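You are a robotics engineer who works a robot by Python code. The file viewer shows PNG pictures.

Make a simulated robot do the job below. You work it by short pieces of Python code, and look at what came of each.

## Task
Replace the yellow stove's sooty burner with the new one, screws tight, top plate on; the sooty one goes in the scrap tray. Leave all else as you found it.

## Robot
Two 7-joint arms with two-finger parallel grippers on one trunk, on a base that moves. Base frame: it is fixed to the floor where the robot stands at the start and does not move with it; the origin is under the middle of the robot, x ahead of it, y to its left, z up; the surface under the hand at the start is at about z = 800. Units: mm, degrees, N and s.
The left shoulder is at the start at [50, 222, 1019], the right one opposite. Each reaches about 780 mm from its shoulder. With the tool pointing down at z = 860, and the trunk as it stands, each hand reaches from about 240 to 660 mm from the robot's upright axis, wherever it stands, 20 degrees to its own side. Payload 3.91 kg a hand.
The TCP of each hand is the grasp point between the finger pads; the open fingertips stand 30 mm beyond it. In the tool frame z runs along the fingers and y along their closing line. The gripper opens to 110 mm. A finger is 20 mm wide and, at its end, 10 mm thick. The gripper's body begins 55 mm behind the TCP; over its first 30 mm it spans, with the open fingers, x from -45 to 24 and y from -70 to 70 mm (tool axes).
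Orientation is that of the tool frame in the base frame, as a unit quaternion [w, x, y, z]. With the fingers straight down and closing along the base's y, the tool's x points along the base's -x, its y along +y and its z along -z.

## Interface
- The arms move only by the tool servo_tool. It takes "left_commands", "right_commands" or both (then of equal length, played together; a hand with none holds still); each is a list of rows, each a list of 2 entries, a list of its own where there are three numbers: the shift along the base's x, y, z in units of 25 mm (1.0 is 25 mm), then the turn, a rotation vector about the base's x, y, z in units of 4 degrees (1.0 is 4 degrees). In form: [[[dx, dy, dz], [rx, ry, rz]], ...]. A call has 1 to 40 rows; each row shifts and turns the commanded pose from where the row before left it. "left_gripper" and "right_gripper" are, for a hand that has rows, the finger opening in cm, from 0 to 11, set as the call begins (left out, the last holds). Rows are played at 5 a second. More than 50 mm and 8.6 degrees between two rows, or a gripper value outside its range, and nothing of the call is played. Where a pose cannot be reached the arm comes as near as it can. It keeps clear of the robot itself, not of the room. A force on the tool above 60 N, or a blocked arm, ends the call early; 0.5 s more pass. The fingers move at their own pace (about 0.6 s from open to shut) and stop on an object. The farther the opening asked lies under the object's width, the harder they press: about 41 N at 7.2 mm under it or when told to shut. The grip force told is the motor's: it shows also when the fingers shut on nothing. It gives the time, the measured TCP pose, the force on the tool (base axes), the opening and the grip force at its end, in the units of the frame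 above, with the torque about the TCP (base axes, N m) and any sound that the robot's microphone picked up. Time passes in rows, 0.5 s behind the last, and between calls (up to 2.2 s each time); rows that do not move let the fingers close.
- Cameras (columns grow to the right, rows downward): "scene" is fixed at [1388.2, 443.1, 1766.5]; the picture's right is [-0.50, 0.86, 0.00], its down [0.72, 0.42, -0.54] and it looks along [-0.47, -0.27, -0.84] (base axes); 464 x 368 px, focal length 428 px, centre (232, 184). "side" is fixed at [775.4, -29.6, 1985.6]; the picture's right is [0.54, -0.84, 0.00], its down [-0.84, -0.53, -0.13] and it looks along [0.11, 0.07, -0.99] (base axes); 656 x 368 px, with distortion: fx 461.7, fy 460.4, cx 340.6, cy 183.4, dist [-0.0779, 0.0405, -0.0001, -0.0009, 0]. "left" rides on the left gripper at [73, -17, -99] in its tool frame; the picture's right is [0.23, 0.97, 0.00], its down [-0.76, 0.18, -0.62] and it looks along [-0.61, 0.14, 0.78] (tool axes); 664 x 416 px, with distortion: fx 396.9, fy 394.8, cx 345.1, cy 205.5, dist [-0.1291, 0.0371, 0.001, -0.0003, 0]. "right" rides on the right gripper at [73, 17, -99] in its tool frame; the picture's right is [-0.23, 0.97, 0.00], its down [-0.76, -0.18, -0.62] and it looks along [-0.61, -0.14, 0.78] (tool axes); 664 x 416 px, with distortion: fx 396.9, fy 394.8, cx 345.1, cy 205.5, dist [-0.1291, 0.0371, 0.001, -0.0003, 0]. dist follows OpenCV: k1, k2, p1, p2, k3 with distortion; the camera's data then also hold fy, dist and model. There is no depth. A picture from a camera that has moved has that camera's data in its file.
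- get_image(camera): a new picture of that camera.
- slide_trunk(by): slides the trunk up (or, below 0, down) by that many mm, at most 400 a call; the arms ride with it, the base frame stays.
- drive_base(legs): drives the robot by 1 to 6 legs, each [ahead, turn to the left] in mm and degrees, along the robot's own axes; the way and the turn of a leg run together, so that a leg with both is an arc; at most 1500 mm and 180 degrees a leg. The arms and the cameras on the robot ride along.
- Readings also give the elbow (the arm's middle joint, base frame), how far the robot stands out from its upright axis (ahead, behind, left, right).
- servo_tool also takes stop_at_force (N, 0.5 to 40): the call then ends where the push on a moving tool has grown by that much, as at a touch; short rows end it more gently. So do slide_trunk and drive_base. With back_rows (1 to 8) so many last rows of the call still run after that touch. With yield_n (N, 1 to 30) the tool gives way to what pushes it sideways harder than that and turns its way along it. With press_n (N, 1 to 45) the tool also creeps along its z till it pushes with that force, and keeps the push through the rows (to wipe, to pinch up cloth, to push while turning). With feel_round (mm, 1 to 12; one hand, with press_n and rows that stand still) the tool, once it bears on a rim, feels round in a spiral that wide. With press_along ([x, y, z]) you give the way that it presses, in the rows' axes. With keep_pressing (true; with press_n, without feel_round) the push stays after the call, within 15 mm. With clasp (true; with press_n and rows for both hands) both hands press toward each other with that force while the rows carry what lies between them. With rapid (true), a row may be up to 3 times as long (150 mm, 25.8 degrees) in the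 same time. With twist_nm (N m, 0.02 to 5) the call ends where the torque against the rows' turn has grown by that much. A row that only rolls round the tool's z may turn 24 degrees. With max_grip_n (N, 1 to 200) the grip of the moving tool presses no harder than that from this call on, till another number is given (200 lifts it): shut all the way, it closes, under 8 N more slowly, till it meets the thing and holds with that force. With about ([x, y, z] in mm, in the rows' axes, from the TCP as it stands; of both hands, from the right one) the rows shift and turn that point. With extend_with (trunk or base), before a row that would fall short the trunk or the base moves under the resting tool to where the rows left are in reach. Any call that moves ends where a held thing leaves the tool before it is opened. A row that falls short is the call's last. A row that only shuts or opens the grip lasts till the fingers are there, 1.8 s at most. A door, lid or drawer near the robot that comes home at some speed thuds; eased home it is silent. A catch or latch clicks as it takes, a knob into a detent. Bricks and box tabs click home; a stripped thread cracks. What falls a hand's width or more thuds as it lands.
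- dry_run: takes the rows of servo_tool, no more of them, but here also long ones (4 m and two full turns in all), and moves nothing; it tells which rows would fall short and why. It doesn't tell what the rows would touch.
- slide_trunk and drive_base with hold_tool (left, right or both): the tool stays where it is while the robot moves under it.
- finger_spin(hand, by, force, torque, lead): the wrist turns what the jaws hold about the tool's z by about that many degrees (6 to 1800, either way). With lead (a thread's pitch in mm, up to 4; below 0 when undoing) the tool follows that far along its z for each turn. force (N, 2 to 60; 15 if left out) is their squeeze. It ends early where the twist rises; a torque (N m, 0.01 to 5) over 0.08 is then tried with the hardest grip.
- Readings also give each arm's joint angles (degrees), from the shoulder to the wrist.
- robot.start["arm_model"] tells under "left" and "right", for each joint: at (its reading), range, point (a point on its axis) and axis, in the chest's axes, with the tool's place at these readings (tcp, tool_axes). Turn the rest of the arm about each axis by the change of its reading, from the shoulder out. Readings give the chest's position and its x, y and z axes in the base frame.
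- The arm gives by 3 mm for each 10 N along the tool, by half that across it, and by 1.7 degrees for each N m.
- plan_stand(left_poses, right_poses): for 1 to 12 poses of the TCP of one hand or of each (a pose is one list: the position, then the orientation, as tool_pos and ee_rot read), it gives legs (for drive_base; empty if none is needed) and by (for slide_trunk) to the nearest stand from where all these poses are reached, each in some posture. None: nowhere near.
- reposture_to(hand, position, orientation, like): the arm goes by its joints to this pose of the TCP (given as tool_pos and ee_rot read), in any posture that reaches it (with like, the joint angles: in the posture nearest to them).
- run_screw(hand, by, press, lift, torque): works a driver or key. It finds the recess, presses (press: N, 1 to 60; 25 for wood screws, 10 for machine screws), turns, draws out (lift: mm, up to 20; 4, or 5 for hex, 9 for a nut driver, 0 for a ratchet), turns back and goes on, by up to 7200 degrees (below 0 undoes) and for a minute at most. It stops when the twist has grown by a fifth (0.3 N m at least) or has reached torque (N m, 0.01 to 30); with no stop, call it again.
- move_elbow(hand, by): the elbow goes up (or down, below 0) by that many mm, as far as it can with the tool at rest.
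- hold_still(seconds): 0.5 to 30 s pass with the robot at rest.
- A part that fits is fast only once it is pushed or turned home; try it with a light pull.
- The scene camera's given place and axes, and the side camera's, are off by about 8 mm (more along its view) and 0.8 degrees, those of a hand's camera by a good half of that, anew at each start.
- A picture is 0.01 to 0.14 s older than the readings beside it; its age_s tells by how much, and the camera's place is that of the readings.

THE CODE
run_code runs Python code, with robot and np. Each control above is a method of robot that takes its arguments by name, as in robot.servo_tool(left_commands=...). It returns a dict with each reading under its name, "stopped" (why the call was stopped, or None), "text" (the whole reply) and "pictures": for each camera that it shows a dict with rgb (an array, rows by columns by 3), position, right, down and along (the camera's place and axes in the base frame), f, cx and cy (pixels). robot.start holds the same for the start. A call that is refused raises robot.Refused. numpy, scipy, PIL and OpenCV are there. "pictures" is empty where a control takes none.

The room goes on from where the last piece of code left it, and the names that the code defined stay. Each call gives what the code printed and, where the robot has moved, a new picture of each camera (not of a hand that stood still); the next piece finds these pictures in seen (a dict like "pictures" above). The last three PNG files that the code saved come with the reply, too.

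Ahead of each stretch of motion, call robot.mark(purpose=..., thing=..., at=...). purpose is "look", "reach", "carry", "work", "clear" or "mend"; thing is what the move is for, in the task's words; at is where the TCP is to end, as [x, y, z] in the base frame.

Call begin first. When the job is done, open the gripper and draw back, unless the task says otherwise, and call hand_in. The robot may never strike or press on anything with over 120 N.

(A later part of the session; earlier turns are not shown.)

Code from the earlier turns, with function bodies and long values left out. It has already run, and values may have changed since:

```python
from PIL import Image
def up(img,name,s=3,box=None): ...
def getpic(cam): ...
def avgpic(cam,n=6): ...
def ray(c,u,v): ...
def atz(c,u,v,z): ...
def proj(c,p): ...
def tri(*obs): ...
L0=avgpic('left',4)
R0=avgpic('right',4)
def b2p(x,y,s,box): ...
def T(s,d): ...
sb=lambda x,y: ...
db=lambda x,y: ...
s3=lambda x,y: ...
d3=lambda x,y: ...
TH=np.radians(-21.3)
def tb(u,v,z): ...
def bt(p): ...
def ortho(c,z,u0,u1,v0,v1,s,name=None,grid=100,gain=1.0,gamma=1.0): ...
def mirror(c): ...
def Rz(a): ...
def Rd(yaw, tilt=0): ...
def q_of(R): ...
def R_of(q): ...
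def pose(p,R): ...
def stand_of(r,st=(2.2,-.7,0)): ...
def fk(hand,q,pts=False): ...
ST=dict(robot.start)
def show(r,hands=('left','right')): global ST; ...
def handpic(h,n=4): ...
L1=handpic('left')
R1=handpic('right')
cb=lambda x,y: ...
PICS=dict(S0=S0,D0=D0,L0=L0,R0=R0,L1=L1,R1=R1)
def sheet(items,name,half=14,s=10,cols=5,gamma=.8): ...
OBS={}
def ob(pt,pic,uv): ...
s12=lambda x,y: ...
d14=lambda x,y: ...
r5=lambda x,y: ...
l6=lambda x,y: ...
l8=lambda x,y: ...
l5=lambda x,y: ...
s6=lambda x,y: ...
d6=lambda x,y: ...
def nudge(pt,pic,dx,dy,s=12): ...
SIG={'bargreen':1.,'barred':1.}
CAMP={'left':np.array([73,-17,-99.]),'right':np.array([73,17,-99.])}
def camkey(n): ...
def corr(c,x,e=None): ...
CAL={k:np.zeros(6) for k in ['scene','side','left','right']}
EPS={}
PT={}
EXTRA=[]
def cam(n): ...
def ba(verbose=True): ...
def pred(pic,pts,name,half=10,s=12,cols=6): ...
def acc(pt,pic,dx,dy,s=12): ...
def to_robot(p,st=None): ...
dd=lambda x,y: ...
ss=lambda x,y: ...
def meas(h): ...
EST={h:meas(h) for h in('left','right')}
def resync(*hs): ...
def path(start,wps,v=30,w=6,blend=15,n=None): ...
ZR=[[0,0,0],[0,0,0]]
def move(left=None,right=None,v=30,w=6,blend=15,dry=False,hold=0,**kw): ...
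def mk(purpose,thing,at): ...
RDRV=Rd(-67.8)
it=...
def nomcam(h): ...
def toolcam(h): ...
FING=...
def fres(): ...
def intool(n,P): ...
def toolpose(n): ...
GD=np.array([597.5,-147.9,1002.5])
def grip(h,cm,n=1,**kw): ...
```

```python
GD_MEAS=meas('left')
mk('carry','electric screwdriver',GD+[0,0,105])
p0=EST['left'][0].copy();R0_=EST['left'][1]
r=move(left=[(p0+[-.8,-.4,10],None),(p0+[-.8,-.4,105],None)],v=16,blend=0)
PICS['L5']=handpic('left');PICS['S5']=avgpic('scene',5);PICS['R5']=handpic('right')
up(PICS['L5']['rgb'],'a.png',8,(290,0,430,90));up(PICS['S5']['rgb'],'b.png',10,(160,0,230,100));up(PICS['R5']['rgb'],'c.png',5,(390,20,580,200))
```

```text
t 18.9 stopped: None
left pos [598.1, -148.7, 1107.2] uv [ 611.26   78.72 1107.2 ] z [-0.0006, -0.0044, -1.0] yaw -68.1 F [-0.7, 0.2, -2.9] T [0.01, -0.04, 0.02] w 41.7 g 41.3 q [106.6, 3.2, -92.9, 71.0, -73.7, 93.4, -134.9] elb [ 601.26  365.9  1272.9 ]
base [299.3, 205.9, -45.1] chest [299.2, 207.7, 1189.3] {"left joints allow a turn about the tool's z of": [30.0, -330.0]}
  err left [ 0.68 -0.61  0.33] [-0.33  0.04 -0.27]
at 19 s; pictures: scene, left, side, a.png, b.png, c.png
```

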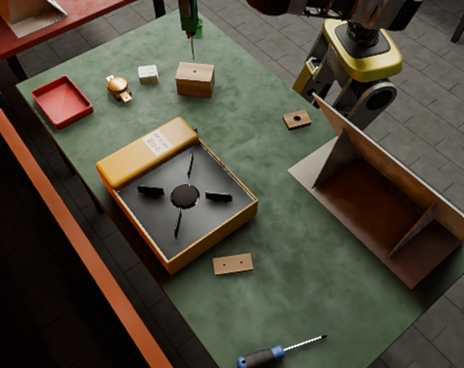

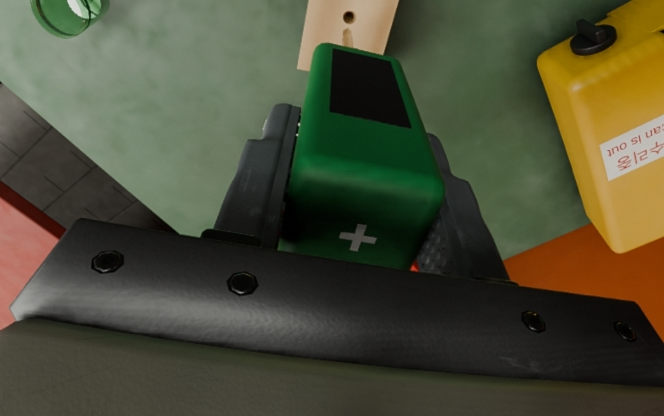

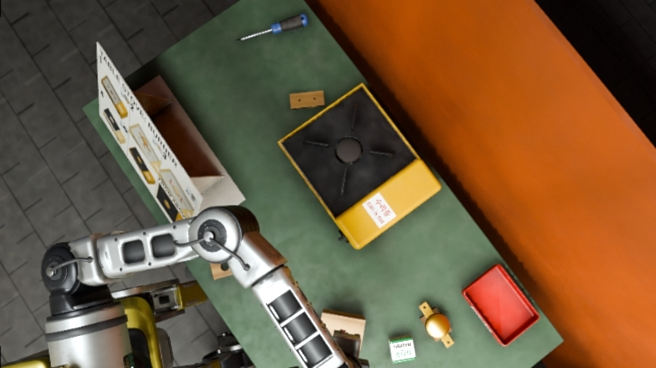

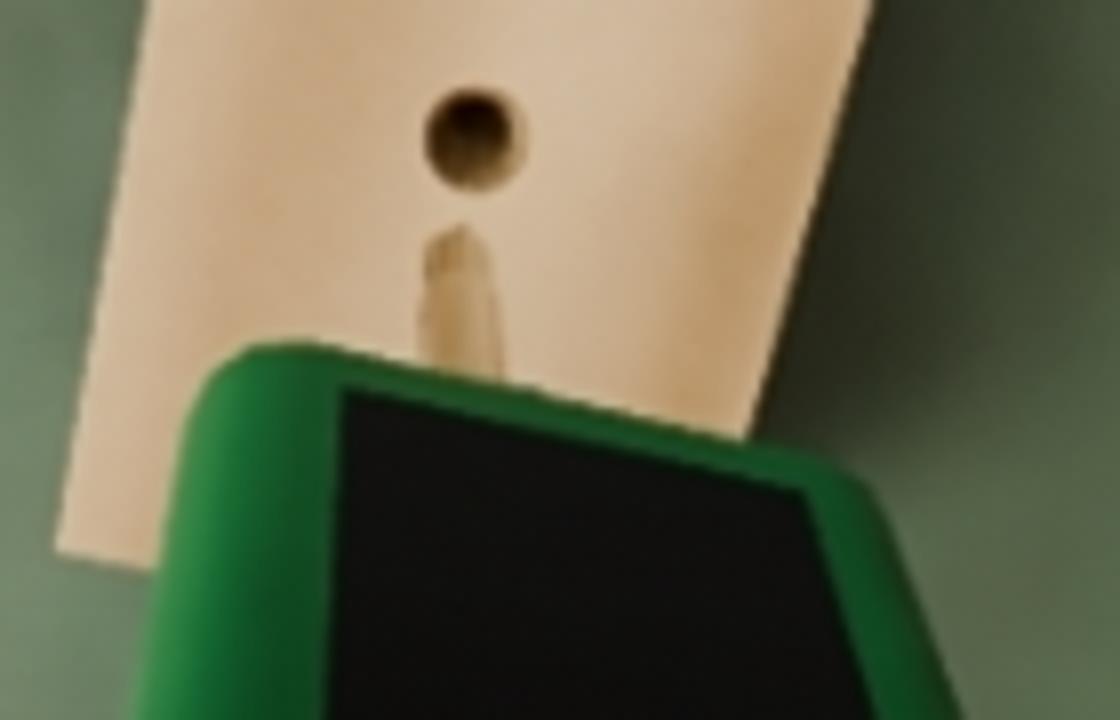

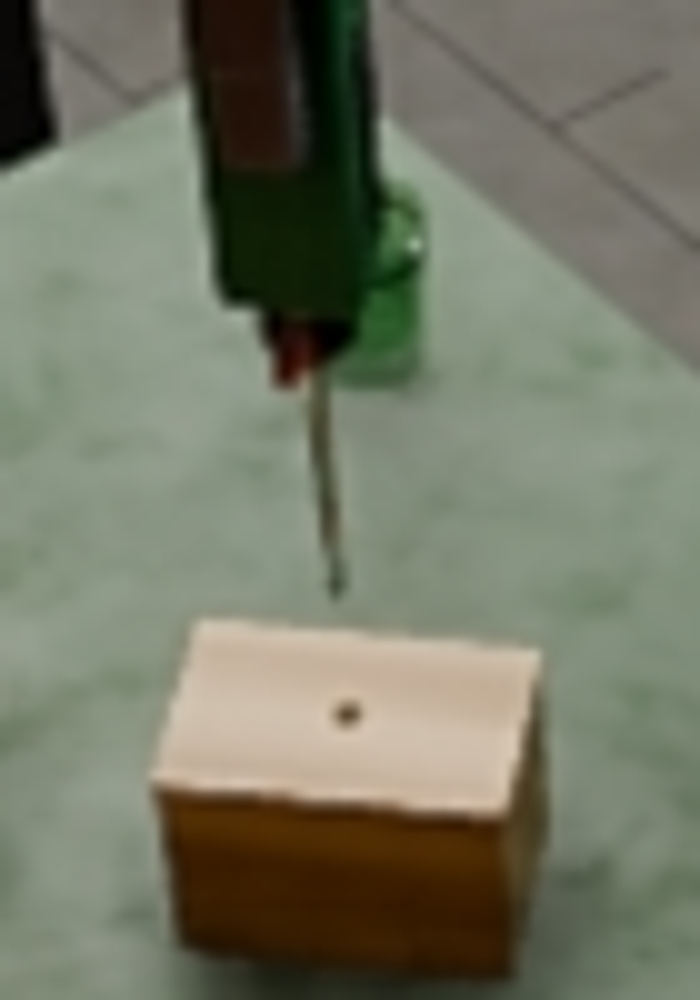

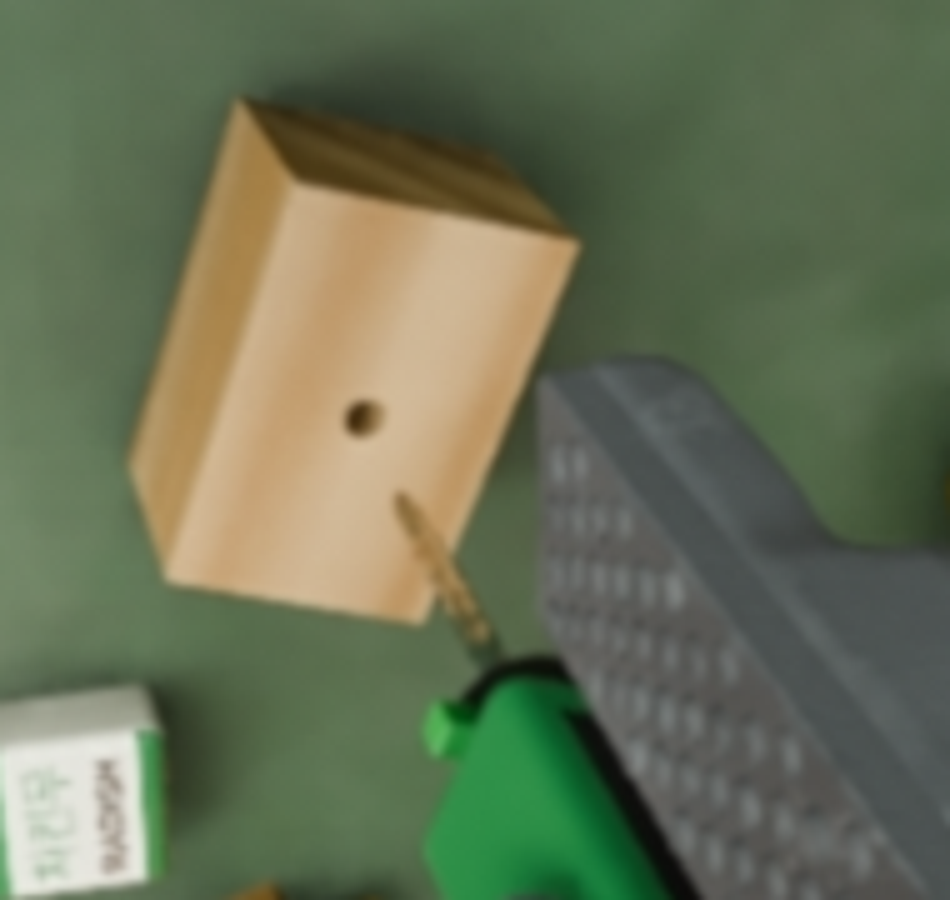

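```python
f1=lambda x,y:b2p(x,y,8,(290,0));f2=lambda x,y:b2p(x,y,10,(160,0));f3=lambda x,y:b2p(x,y,5,(390,20))
ob('tip5','L5',f1(460,223));ob('tip5','S5',f2(338,602));ob('tip5','R5',f3(398,491))
ob('sthole','L5',f1(476,139));ob('sthole','S5',f2(347,713));ob('sthole','R5',f3(365,418))
ob('stD','L5',f1(54,552));ob('stD','R5',f3(165,581));ob('stC','R5',f3(296,181));ob('stB','R5',f3(582,242));ob('stA','R5',f3(425,626));ob('stCb','R5',f3(241,97));ob('stDb','R5',f3(128,467))
for k in [('sthole',n) for n in('L0','L1','L2','R1','R2','S0')]: OBS.pop(k)
ob('bg5','R5',f3(435,728))
SIG['tip5']=.6
ba(['tip5','sthole','cross','h1','h2'])
print('tip',intool('L5',PT['tip5']),'hole',intool('L5',PT['sthole']),toolpose('L5'))
o,d=ray(toolcam('left'),*b2p(715.5,474.5,2,(0,0)));print('cross in tool',o+d*(-22.5-o[2])/d[2])
# room for the plate
from scipy.optimize import minimize
def seg(a,b,n=40): return np.linspace(a,b,n)
def poly(ps): return np.vstack([seg(ps[i],ps[(i+1)%len(ps)]) for i in range(len(ps))])
obst=np.vstack([poly([bt(PT[k])[:2] for k in('stA','stB','stC','stD')]),poly([bt(PT[k])[:2] for k in('b1','b2','b3','b4')]),poly(np.array([(605,484),(405,484),(405,900),(605,900.)])),poly(np.array([(757,537),(753,208),(1012,205),(1016,534.)])),poly(np.array([(733,252),(733,262),(747,276),(747,238.)]))])
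def clear(x):
    q=(obst-x[:2])@Rz(x[2])[:2,:2];d=np.abs(q)-[124,114]
    return np.min(np.linalg.norm(np.maximum(d,0),axis=1)+np.minimum(d.max(1),0))
for a in range(-90,91,10):
    best=max(((clear(np.array([u,v,a])),u,v) for u in range(560,650,3) for v in range(220,380,3)));print(a,np.round(best,1))
```

```text
cost 43.38444499182854 138
scene [-0.25 -1.52 17.07 -0.26 -0.24  0.63] +- [3.17 4.74 3.55 0.22 0.15 0.16]
side [ 3.25  0.84 -0.62 -0.22  0.19  0.46] +- [3.13 3.53 2.41 0.19 0.16 0.13]
left [-3.14  2.52 -1.82 -0.08  0.02  0.41] +- [0.44 0.41 0.69 0.11 0.13 0.11]
right [ 0.9  -3.49  6.07 -0.69  0.12 -0.07] +- [0.51 0.48 0.73 0.12 0.12 0.13]
cross [ 598.23 -147.61 1024.47] uv [ 610.98   79.78 1024.47] +- [0.7 0.6 1. ]
h1 [1059.85  222.89  807.28] uv [906.49 592.66 807.28] +- [2.2 1.7 2. ]
h2 [1034.91  254.24  807.85] uv [871.87 612.81 807.85] +- [2.1 1.7 2. ]
tip5 [ 594.85 -148.87  907.42] uv [608.3   77.38 907.42] +- [0.9 0.8 2. ]
sthole [ 597.18 -148.74  866.89] uv [610.42  78.35 866.89] +- [0.9 0.7 1.8]
tip [  0.35  -0.75 198.35] hole [ -0.37   1.57 238.87] (array([ 596.17, -148.54, 1105.77]), array([[-0.38,  0.93, -0.  ],
       [ 0.93,  0.38, -0.  ],
       [-0.  , -0.  , -1.  ]]))
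cross in tool [ -0.45   0.37 -22.5 ]
-90 [ -1.6 620.  361. ]
-80 [ -7.9 623.  265. ]
-70 [-12.4 572.  250. ]
-60 [-11.1 593.  268. ]
-50 [-13.1 578.  268. ]
-40 [ -7.9 599.  283. ]
-30 [ -2.7 596.  280. ]
-20 [  1.7 599.  268. ]
-10 [ -2.3 611.  271. ]
0 [ -6.7 614.  250. ]
10 [ -7.3 584.  247. ]
20 [ -2.4 572.  250. ]
30 [ -1.2 572.  256. ]
40 [ -3.1 560.  253. ]
50 [ -6.1 599.  301. ]
60 [  0.5 596.  289. ]
70 [  6.3 599.  283. ]
80 [  7.6 614.  289. ]
90 [ -1.6 620.  289. ]
at 19 s; pictures: none, as the robot has not moved
```

```python
TIP=intool('L5',PT['tip5'])
THD=np.degrees(TH)
def from_robot(p,st=None):
    x,y,h=st or ST['robot x, y, heading']; return Rz(h)@np.array(p,float)+[x,y,0]
hd=ST['robot x, y, heading'][2]
pk=from_robot([455,345,1155])
wp=[(EST['left'][0]*.7+pk*.3+[0,0,28],Rd(-67.8*.7+.3*(hd+20))),(pk,Rd(hd+20))]
r=move(left=wp,dry=True)
if 'every row' in r['text']:
    mk('carry','electric screwdriver',tb(762,640,1155))
    r=move(left=wp)
    r=robot.drive_base(legs=[[32.,23.8],[72.,0.]]);show(r);resync()
    print(bt(r['robot x, y, heading']))
```

```text
dry 16 every row is in reach
t 22.6 stopped: None
left pos [865.7, 125.0, 1156.1] uv [ 761.16  430.93 1156.1 ] z [0.002, -0.0004, -1.0] yaw -25.1 F [-0.4, 0.0, -3.2] T [-0.03, -0.02, -0.01] w 41.7 g 41.9 q [116.4, 57.9, -97.5, 86.8, -76.8, 105.5, -130.0] elb [ 579.25  644.22 1264.6 ]
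base [299.3, 205.9, -45.1] chest [299.4, 207.8, 1189.5] {"left joints allow a turn about the tool's z of": [40.0, -300.0]}
  err left [ 0.85 -2.13  1.1 ] [-0.02 -0.11  0.03]
t 27.0 stopped: stopped in leg 2: the robot was blocked (the scanner: something stands in the base's way); the commanded pose is now the measured one
left pos [916.6, 324.1, 1156.7] uv [ 736.26  634.92 1156.7 ] z [0.002, -0.0, -1.0] yaw -1.8 F [0.5, -0.7, -2.9] T [0.0, -0.02, 0.0] w 41.7 g 41.1 q [116.3, 58.0, -97.4, 86.9, -76.8, 105.5, -130.0] elb [ 487.69  755.46 1264.7 ]
right pos [590.1, -79.4, 1220.2] uv [ 578.63  140.38 1220.2 ] z [0.0004, 0.002, -1.0] yaw -21.9 F [-0.6, -0.4, 0.1] T [0.0, -0.01, 0.01] w 110.0 g 0.1 q [110.2, 41.4, -65.6, 115.7, -57.1, 115.1, -94.8] elb [ 538.59 -110.4  1278.4 ]
base [361.9, 177.1, -21.5] chest [363.7, 176.3, 1188.6] {'stops so far': 1, 'stopped in leg 2': "the robot was blocked (the scanner: something stands in the base's way); the commanded pose is now the measured one"}
[272.85 296.46 -21.5 ]
at 27 s; pictures: scene, right, left, side
```

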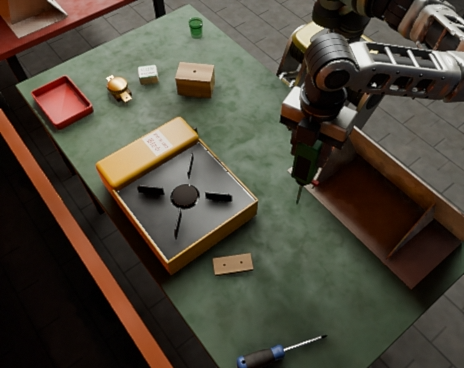

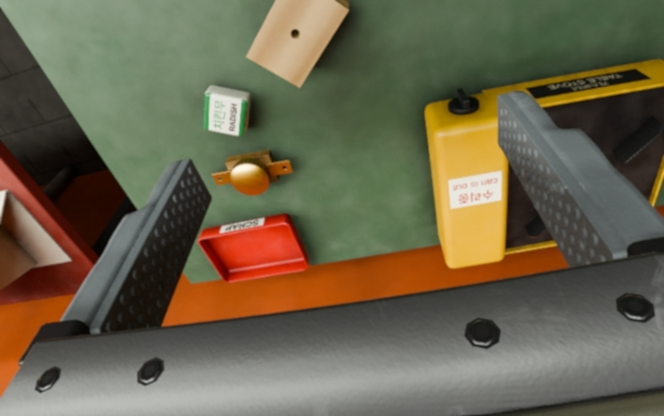

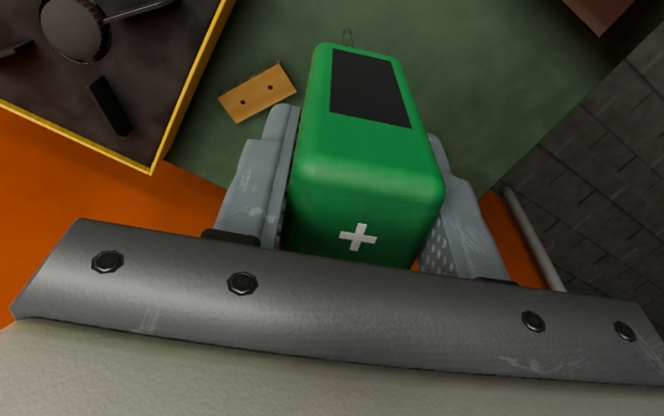

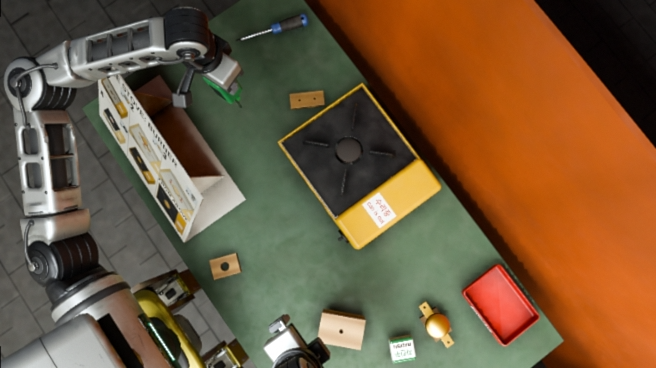

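```python
PICS['L6']=handpic('left');PICS['R6']=handpic('right');PICS['S6']=avgpic('scene',5);PICS['D6']=avgpic('side',5)
RL=Rd(THD+20)
for p in [(884,368,1100),(884,368,1060),(884,472,1060),(872,613,1010),(906,593,1010)]:
    print(p,end=' ');move(left=[(tb(*p),RL)],dry=True)
def Rr(phi,t): return Rd(phi+THD,t)@Rz(180)
def tcp_for(tip,R,d=28): return np.array(tip)-R[:,2]*d
mid=(tb(680,250,1080),Rd(THD-75))
for nm,tip,R in [('fin',tb(843,378,872),Rr(45,25)),('burner',tb(884,420,868),Rr(30,35))]:
    print(nm,end=' ');move(right=[mid,(tcp_for(tip,R),R)],dry=True)
for nm,tip,R in [('new',tb(803,-58,824),Rr(32,35)),('tray',tb(955,-110,840),Rr(15,35)),('tray',tb(955,-110,835),Rr(20,45))]:
    print(nm,end=' ');move(right=[(tb(680,100,1080),Rd(THD-75)),(tcp_for(tip,R),R)],dry=True)
ortho(cam('L6'),868,760,1040,340,660,4,'a.png',20,gamma=.55)
ortho(cam('R6'),868,730,1040,180,600,3,'b.png',50,gamma=.55)
sheet(pred('L6',['h1','h2','svFL'],None)+pred('R6',['sthole','stA','stB','stD','nh1','nh2'],None),'c.png',10,12,6)
```

```text
(884, 368, 1100) dry 13 every row is in reach
(884, 368, 1060) dry 13 every row is in reach
(884, 472, 1060) dry 11 every row is in reach
(872, 613, 1010) dry 9 every row is in reach
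(906, 593, 1010) dry 10 every row is in reach
fin dry 26 every row is in reach
burner dry 29 every row is in reach
new dry 28 every row is in reach
tray dry 31 every row is in reach
tray dry 31 every row is in reach
at 27 s; pictures: scene, side, a.png, b.png, c.png
```

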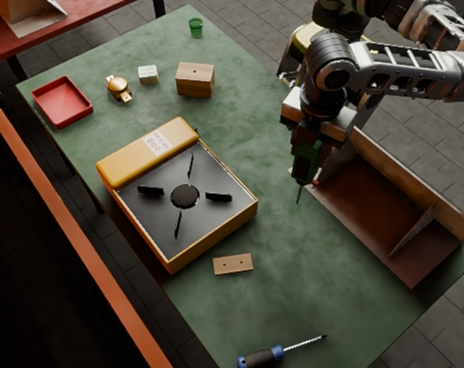

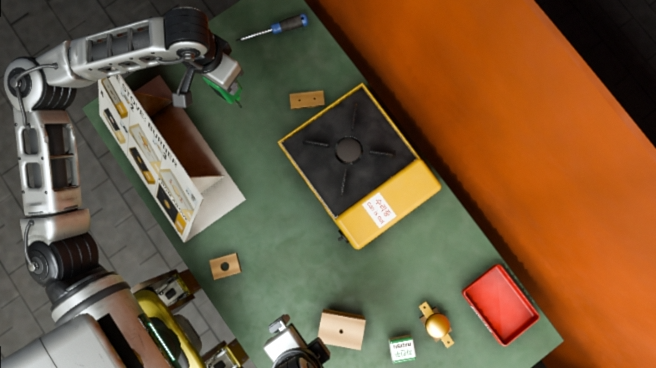

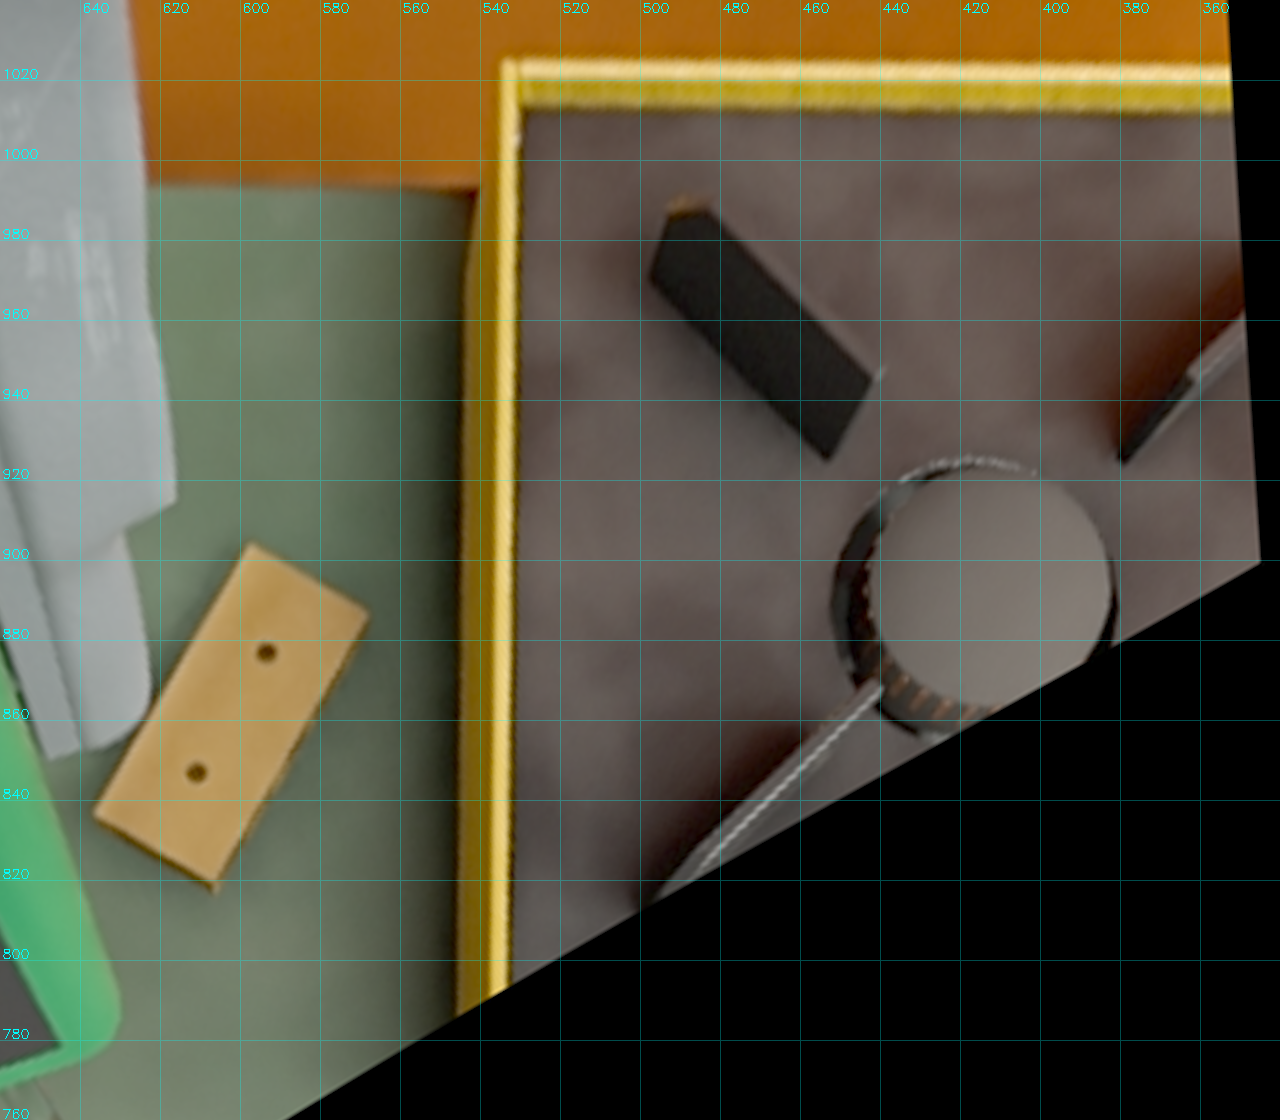

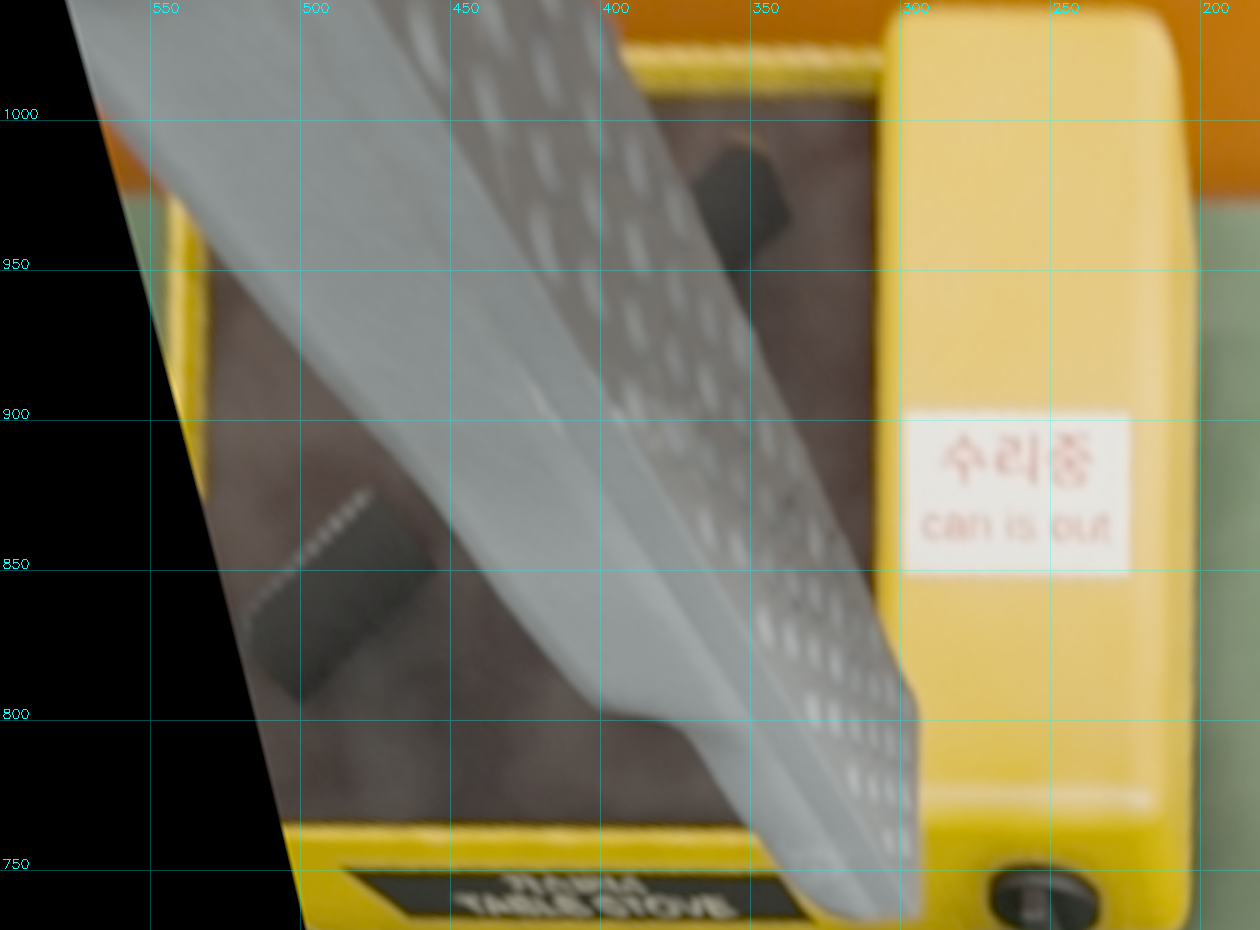

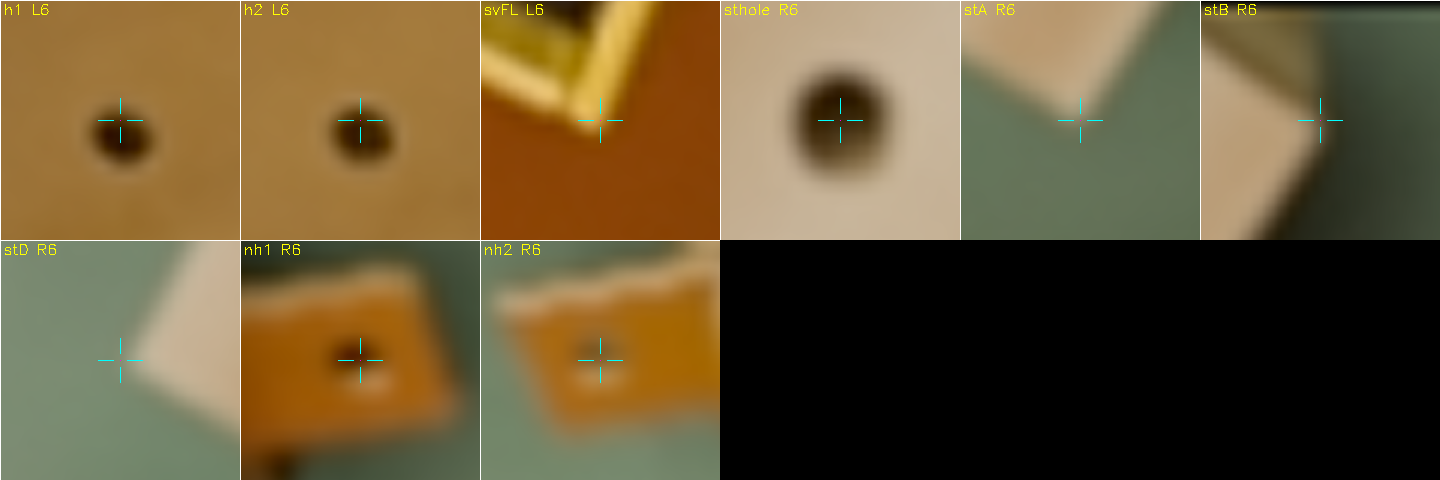

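```python
for a,dx,dy in [('h1',2,16),('h2',3,14),('svFL',2,15)]: acc(a,'L6',dx,dy)
for a,dx,dy in [('sthole',1,6),('stA',0,10),('stB',8,3),('stD',8,3),('nh1',2,7),('nh2',1,3)]: acc(a,'R6',dx,dy)
ba(['h1','h2','svFL','svNL','nh1','nh2','b3','b4','card','stB'])
a=ortho(cam('L2'),867,745,1030,290,550,3,None,20,gamma=.5);b=ortho(cam('L6'),867,745,1030,290,550,3,None,20,gamma=.5)
Image.fromarray(np.hstack([a,b])).save('a.png')
a=ortho(cam('D0'),867,745,1030,290,550,3,None,20,gamma=.5);b=ortho(cam('S0'),867,745,1030,290,550,3,None,20,gamma=.7)
Image.fromarray(np.hstack([a,b])).save('b.png')
```

```text
cost 45.65846138416896 156
scene [-0.25 -1.28 15.21 -0.31 -0.25  0.65] +- [2.95 4.22 2.65 0.2  0.14 0.13]
side [ 3.12  1.13 -1.89 -0.17  0.21  0.46] +- [3.07 3.48 1.7  0.17 0.16 0.11]
left [-3.25  2.51 -1.8  -0.08  0.06  0.45] +- [0.41 0.4  0.67 0.1  0.11 0.09]
right [ 0.8  -3.46  6.06 -0.67  0.15 -0.08] +- [0.49 0.48 0.71 0.11 0.11 0.11]
stB [610.75 -85.93 866.21] uv [600.24 141.8  866.21] +- [0.7 0.6 1.3]
nh1 [ 749.96 -298.55  816.52] uv [807.18  -5.73 816.52] +- [1.  1.1 1.6]
nh2 [ 707.93 -393.62  817.43] uv [ 802.56 -109.58  817.43] +- [1.1 1.3 1.7]
b3 [613.46 175.27 812.3 ] uv [507.89 386.14 812.3 ] +- [1.  0.7 1.4]
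b4 [579.97 138.18 811.57] uv [490.16 339.42 811.57] +- [0.9 0.7 1.4]
card [740.77 232.22 798.2 ] uv [605.82 485.44 798.2 ] +- [1.2 0.9 1.6]
svNL [902.44 226.   874.5 ] uv [758.7  538.38 874.5 ] +- [1.2 1.  1.7]
svFL [1142.6   129.87  875.7 ] uv [1017.38  536.05  875.7 ] +- [1.5 1.3 1.7]
h1 [1061.17  223.41  807.09] uv [907.52 593.62 807.09] +- [1.4 1.1 1.8]
h2 [1036.1   254.84  807.57] uv [872.75 613.8  807.57] +- [1.4 1.1 1.9]
at 27 s; pictures: a.png, b.png
```

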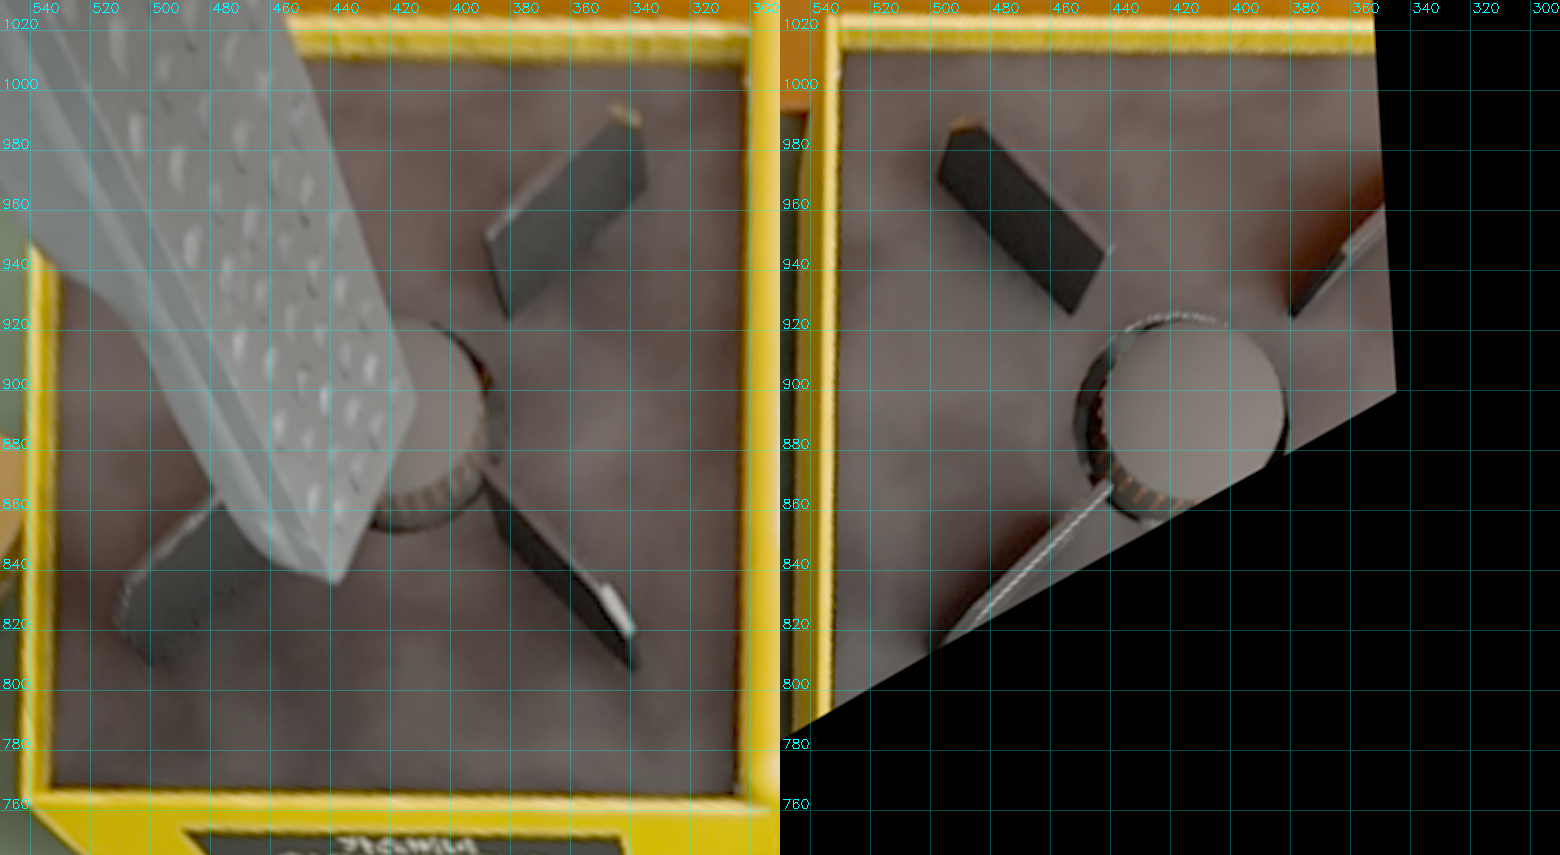

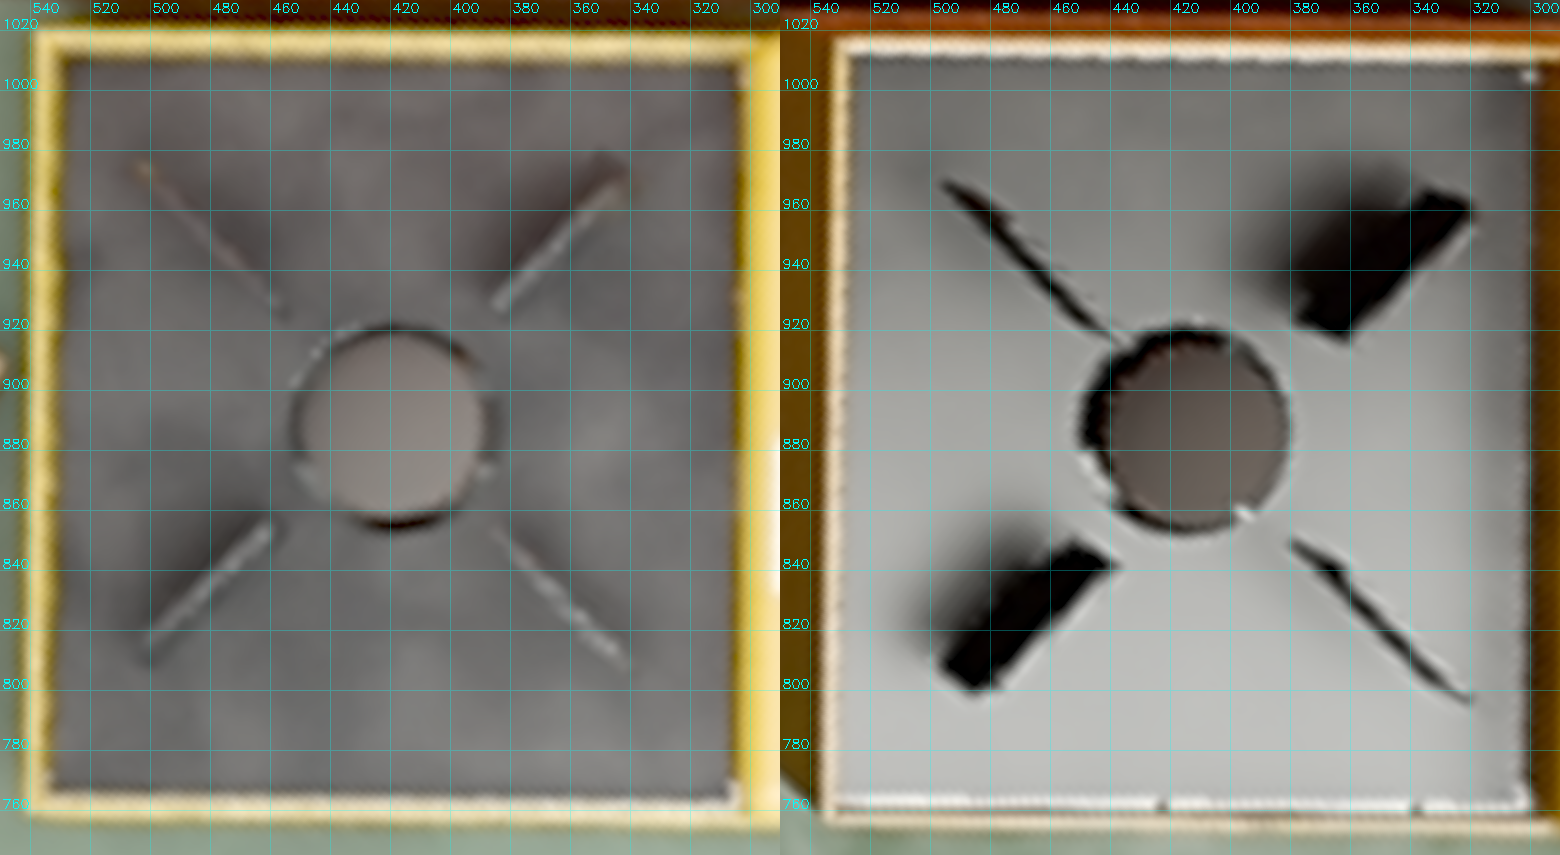

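```python
SC=np.array([888.3,416.6]);SA=-0.5
def pol(c,r_,a,z): return tb(c[0]+r_*np.cos(np.radians(a)),c[1]+r_*np.sin(np.radians(a)),z)
RF=Rr(45+SA,20);GF=tcp_for(pol(SC,59,225+SA,874),RF,30)
pre=GF+[0,0,45]
wp=[(pre+tb(-25,-25,60),RF),(pre,RF)]
r=move(right=wp+[(GF,RF)],dry=True,w=7.5)
if 'every row' in r['text']:
    mk('reach','top plate',GF)
    r=move(right=wp,w=7.5,right_gripper=3.0)
    PICS['R7']=handpic('right');up(255*(PICS['R7']['rgb']/255)**.6,'a.png',2)
    ortho(cam('R7'),867,700,980,230,550,4,'b.png',20,gamma=.55)
```

```text
dry 24 every row is in reach
t 32.1 stopped: None
right pos [916.5, 39.2, 948.3] uv [839.66 369.44 948.3 ] z [0.3088, 0.1335, -0.9417] yaw -156.9 F [0.5, -0.1, -0.1] T [0.04, 0.01, 0.01] w 30.0 g 0.1 q [87.5, -1.7, -99.8, 55.4, -91.0, 61.2, 13.4] elb [ 619.33   98.5  1174.1 ]
base [361.9, 177.1, -21.5] chest [363.7, 176.3, 1188.4] {"right joints allow a turn about the tool's z of": [160.0, -180.0], 'stops so far': 1}
  err right [1.21 1.02 1.11] [-0.04  0.35 -0.11]
at 32 s; pictures: scene, right, side, a.png, b.png
```

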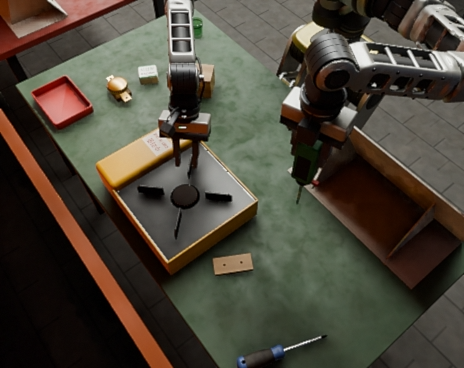

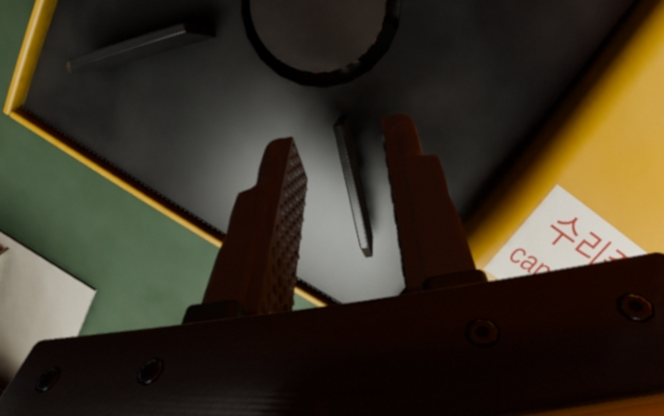

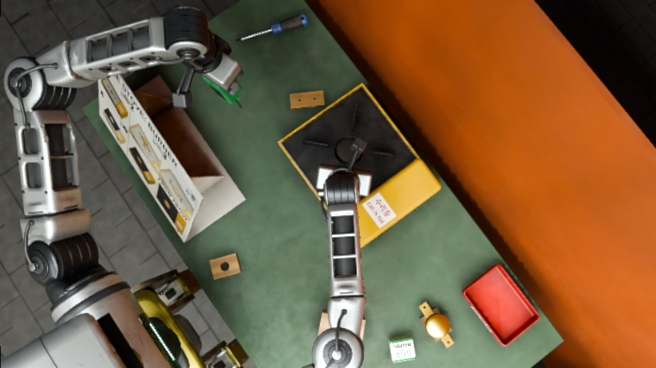

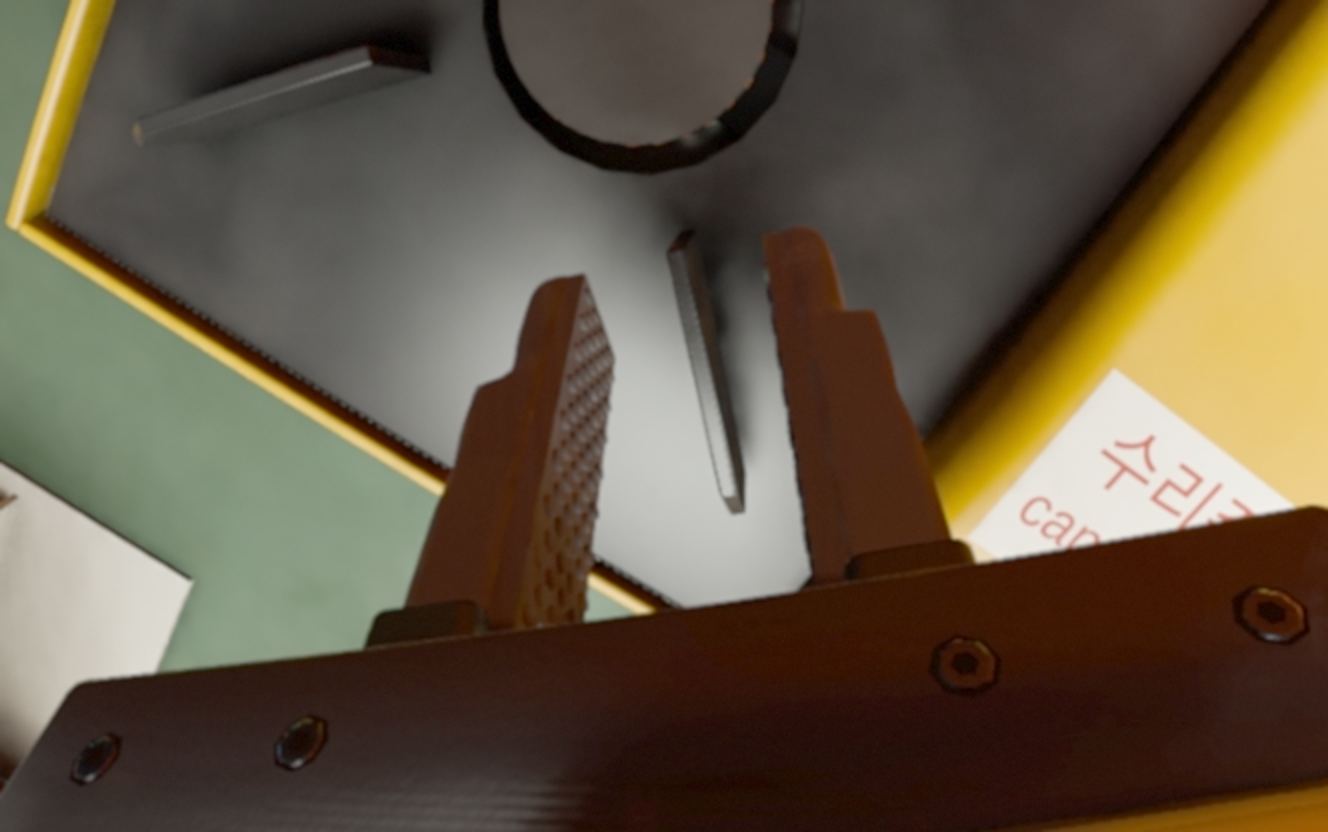

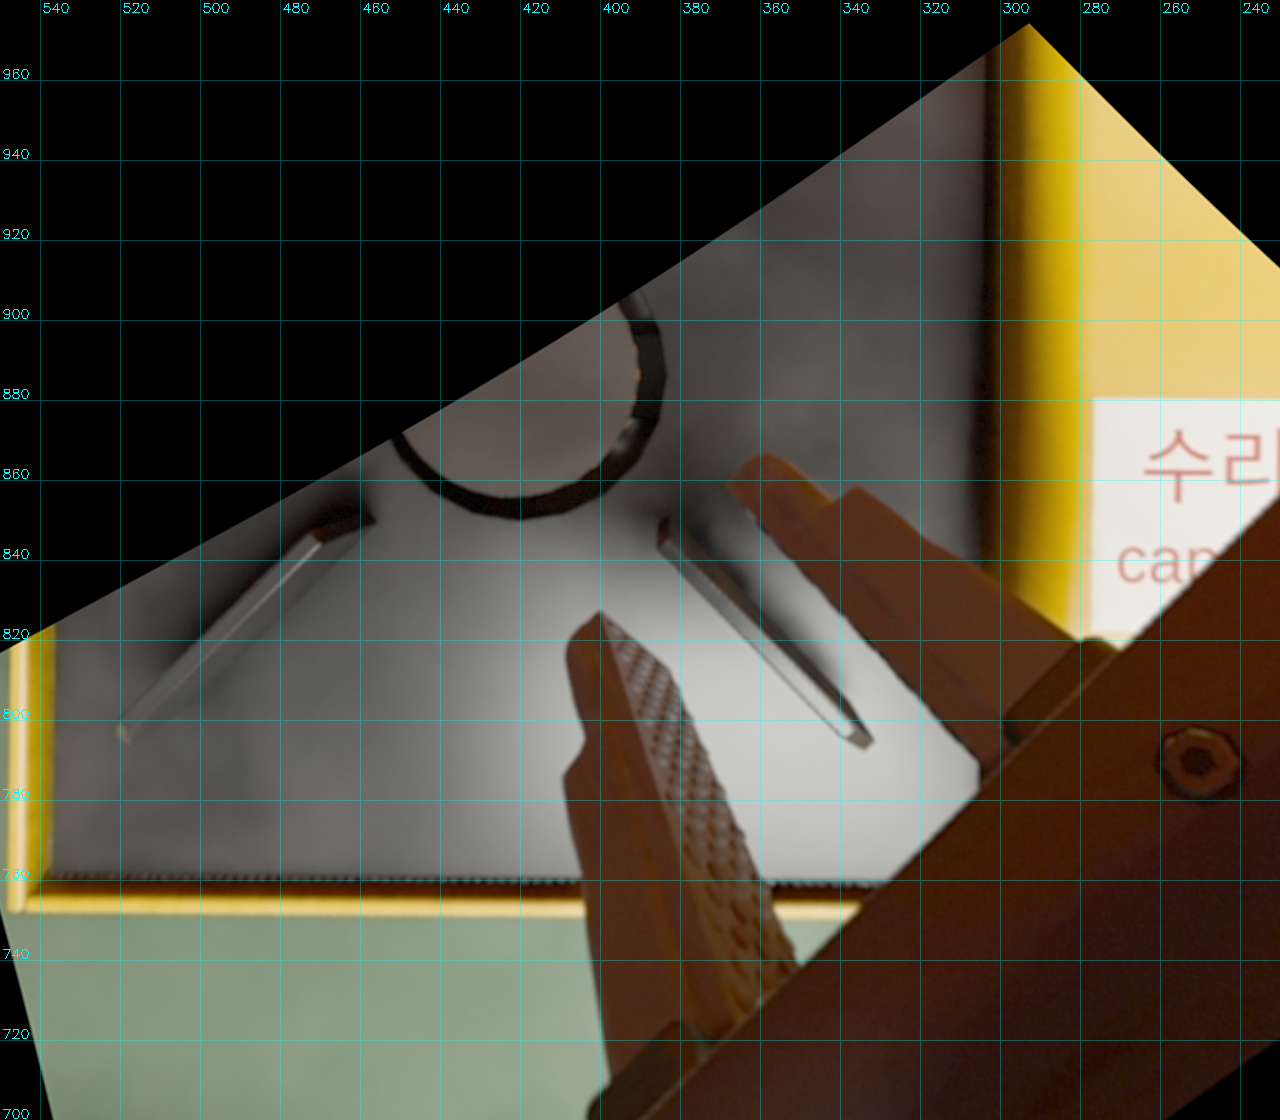

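```python
h2_=lambda x,y:b2p(x,y,2,(0,0))
def opx(pic,z,u,v): return proj(cam(pic),tb(u,v,z))
o7=lambda x,y:opx('R7',867,980-y/4,550-x/4)
o3=lambda pic,x,y:opx(pic,867,1030-y/3,550-(x%780)/3)
ob('svNL','R7',o7(8,913));ob('card','R7',h2_(193,578))
ob('finFRb','L2',o3('L2',510,318));ob('finFRb','L6',o3('L6',1293,317));SIG['finFRb']=.8
ob('phole','R7',opx('R7',867,885.8,419.2));ob('phole','L6',o3('L6',1182,420));ob('phole','S0',o3('S0',1185,429));ob('phole','D0',o3('D0',396,428));SIG['phole']=.8
FING['right']+=[((10,-15,30),h2_(584,274)),((10,15,30),h2_(762,234)),((-10,-15,30),h2_(615,357))]
ba(['phole','svNL','svFL','finFRb','card','h2','nh1','nh2'])
print(EPS['R7'],toolpose('R7'),EST['right'][0])
for p,uv in FING['right']: print(p,proj(toolcam('right'),p)-uv)
c=cam('R7')
for px,z in [(h2_(676,250),896),(h2_(732,498),896),(h2_(686,231),867)]:
    P_=atz(c,*px,z);print(bt(P_),intool('R7',P_))
```

```text
cost 52.99932409502489 172
scene [ 1.13 -3.1  16.05 -0.37 -0.28  0.59] +- [2.79 3.81 2.42 0.19 0.14 0.11]
side [ 3.16  1.34 -1.63 -0.15  0.17  0.41] +- [3.02 3.46 1.55 0.17 0.15 0.09]
left [-3.38  2.58 -2.01 -0.06  0.11  0.47] +- [0.39 0.38 0.64 0.1  0.09 0.08]
right [ 0.81 -3.55  6.31 -0.67  0.2  -0.14] +- [0.39 0.39 0.66 0.11 0.09 0.1 ]
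nh1 [ 750.01 -297.9   816.61] uv [806.99  -5.11 816.61] +- [0.9 0.9 1.5]
nh2 [ 708.1  -392.98  817.46] uv [ 802.48 -108.92  817.46] +- [0.9 1.1 1.7]
card [740.41 232.44 798.24] uv [605.4  485.51 798.24] +- [0.8 0.7 1.2]
svNL [902.12 226.68 876.05] uv [758.15 538.89 876.05] +- [0.7 0.8 1. ]
svFL [1141.7   130.58  876.45] uv [1016.28  536.38  876.45] +- [1.1 1.  1.5]
h2 [1035.27  255.43  809.03] uv [871.77 614.04 809.03] +- [1.  0.9 1.4]
finFRb [997.59  19.35 869.13] uv [922.42 380.4  869.13] +- [1.4 1.4 2.2]
phole [977.31  67.47 871.51] uv [886.04 417.87 871.51] +- [0.8 0.7 1.8]
  res phole L6 [-0.15 -1.11]
[ 0.09 -0.44 -0.2  -0.03  0.    0.03] (array([916.92,  39.76, 947.77]), array([[ 0.86,  0.39,  0.31],
       [ 0.37, -0.92,  0.13],
       [ 0.34, -0.  , -0.94]])) [915.65  38.49 947.52]
(10, -55, 30) [-0.53 -0.78]
(10, 55, 30) [-0.57 -0.7 ]
(-10, -55, 30) [0.24 1.35]
(10, -15, 30) [ 1.31 -2.2 ]
(10, 15, 30) [-2.56  0.28]
(-10, -15, 30) [1.71 1.68]
[849.97 383.35 896.  ] [-2.09 -2.27 54.3 ]
[809.35 342.96 896.  ] [-55.96  -1.94  34.82]
[850.16 383.84 867.  ] [-11.51  -2.46  81.74]
at 32 s; pictures: none, as the robot has not moved
```

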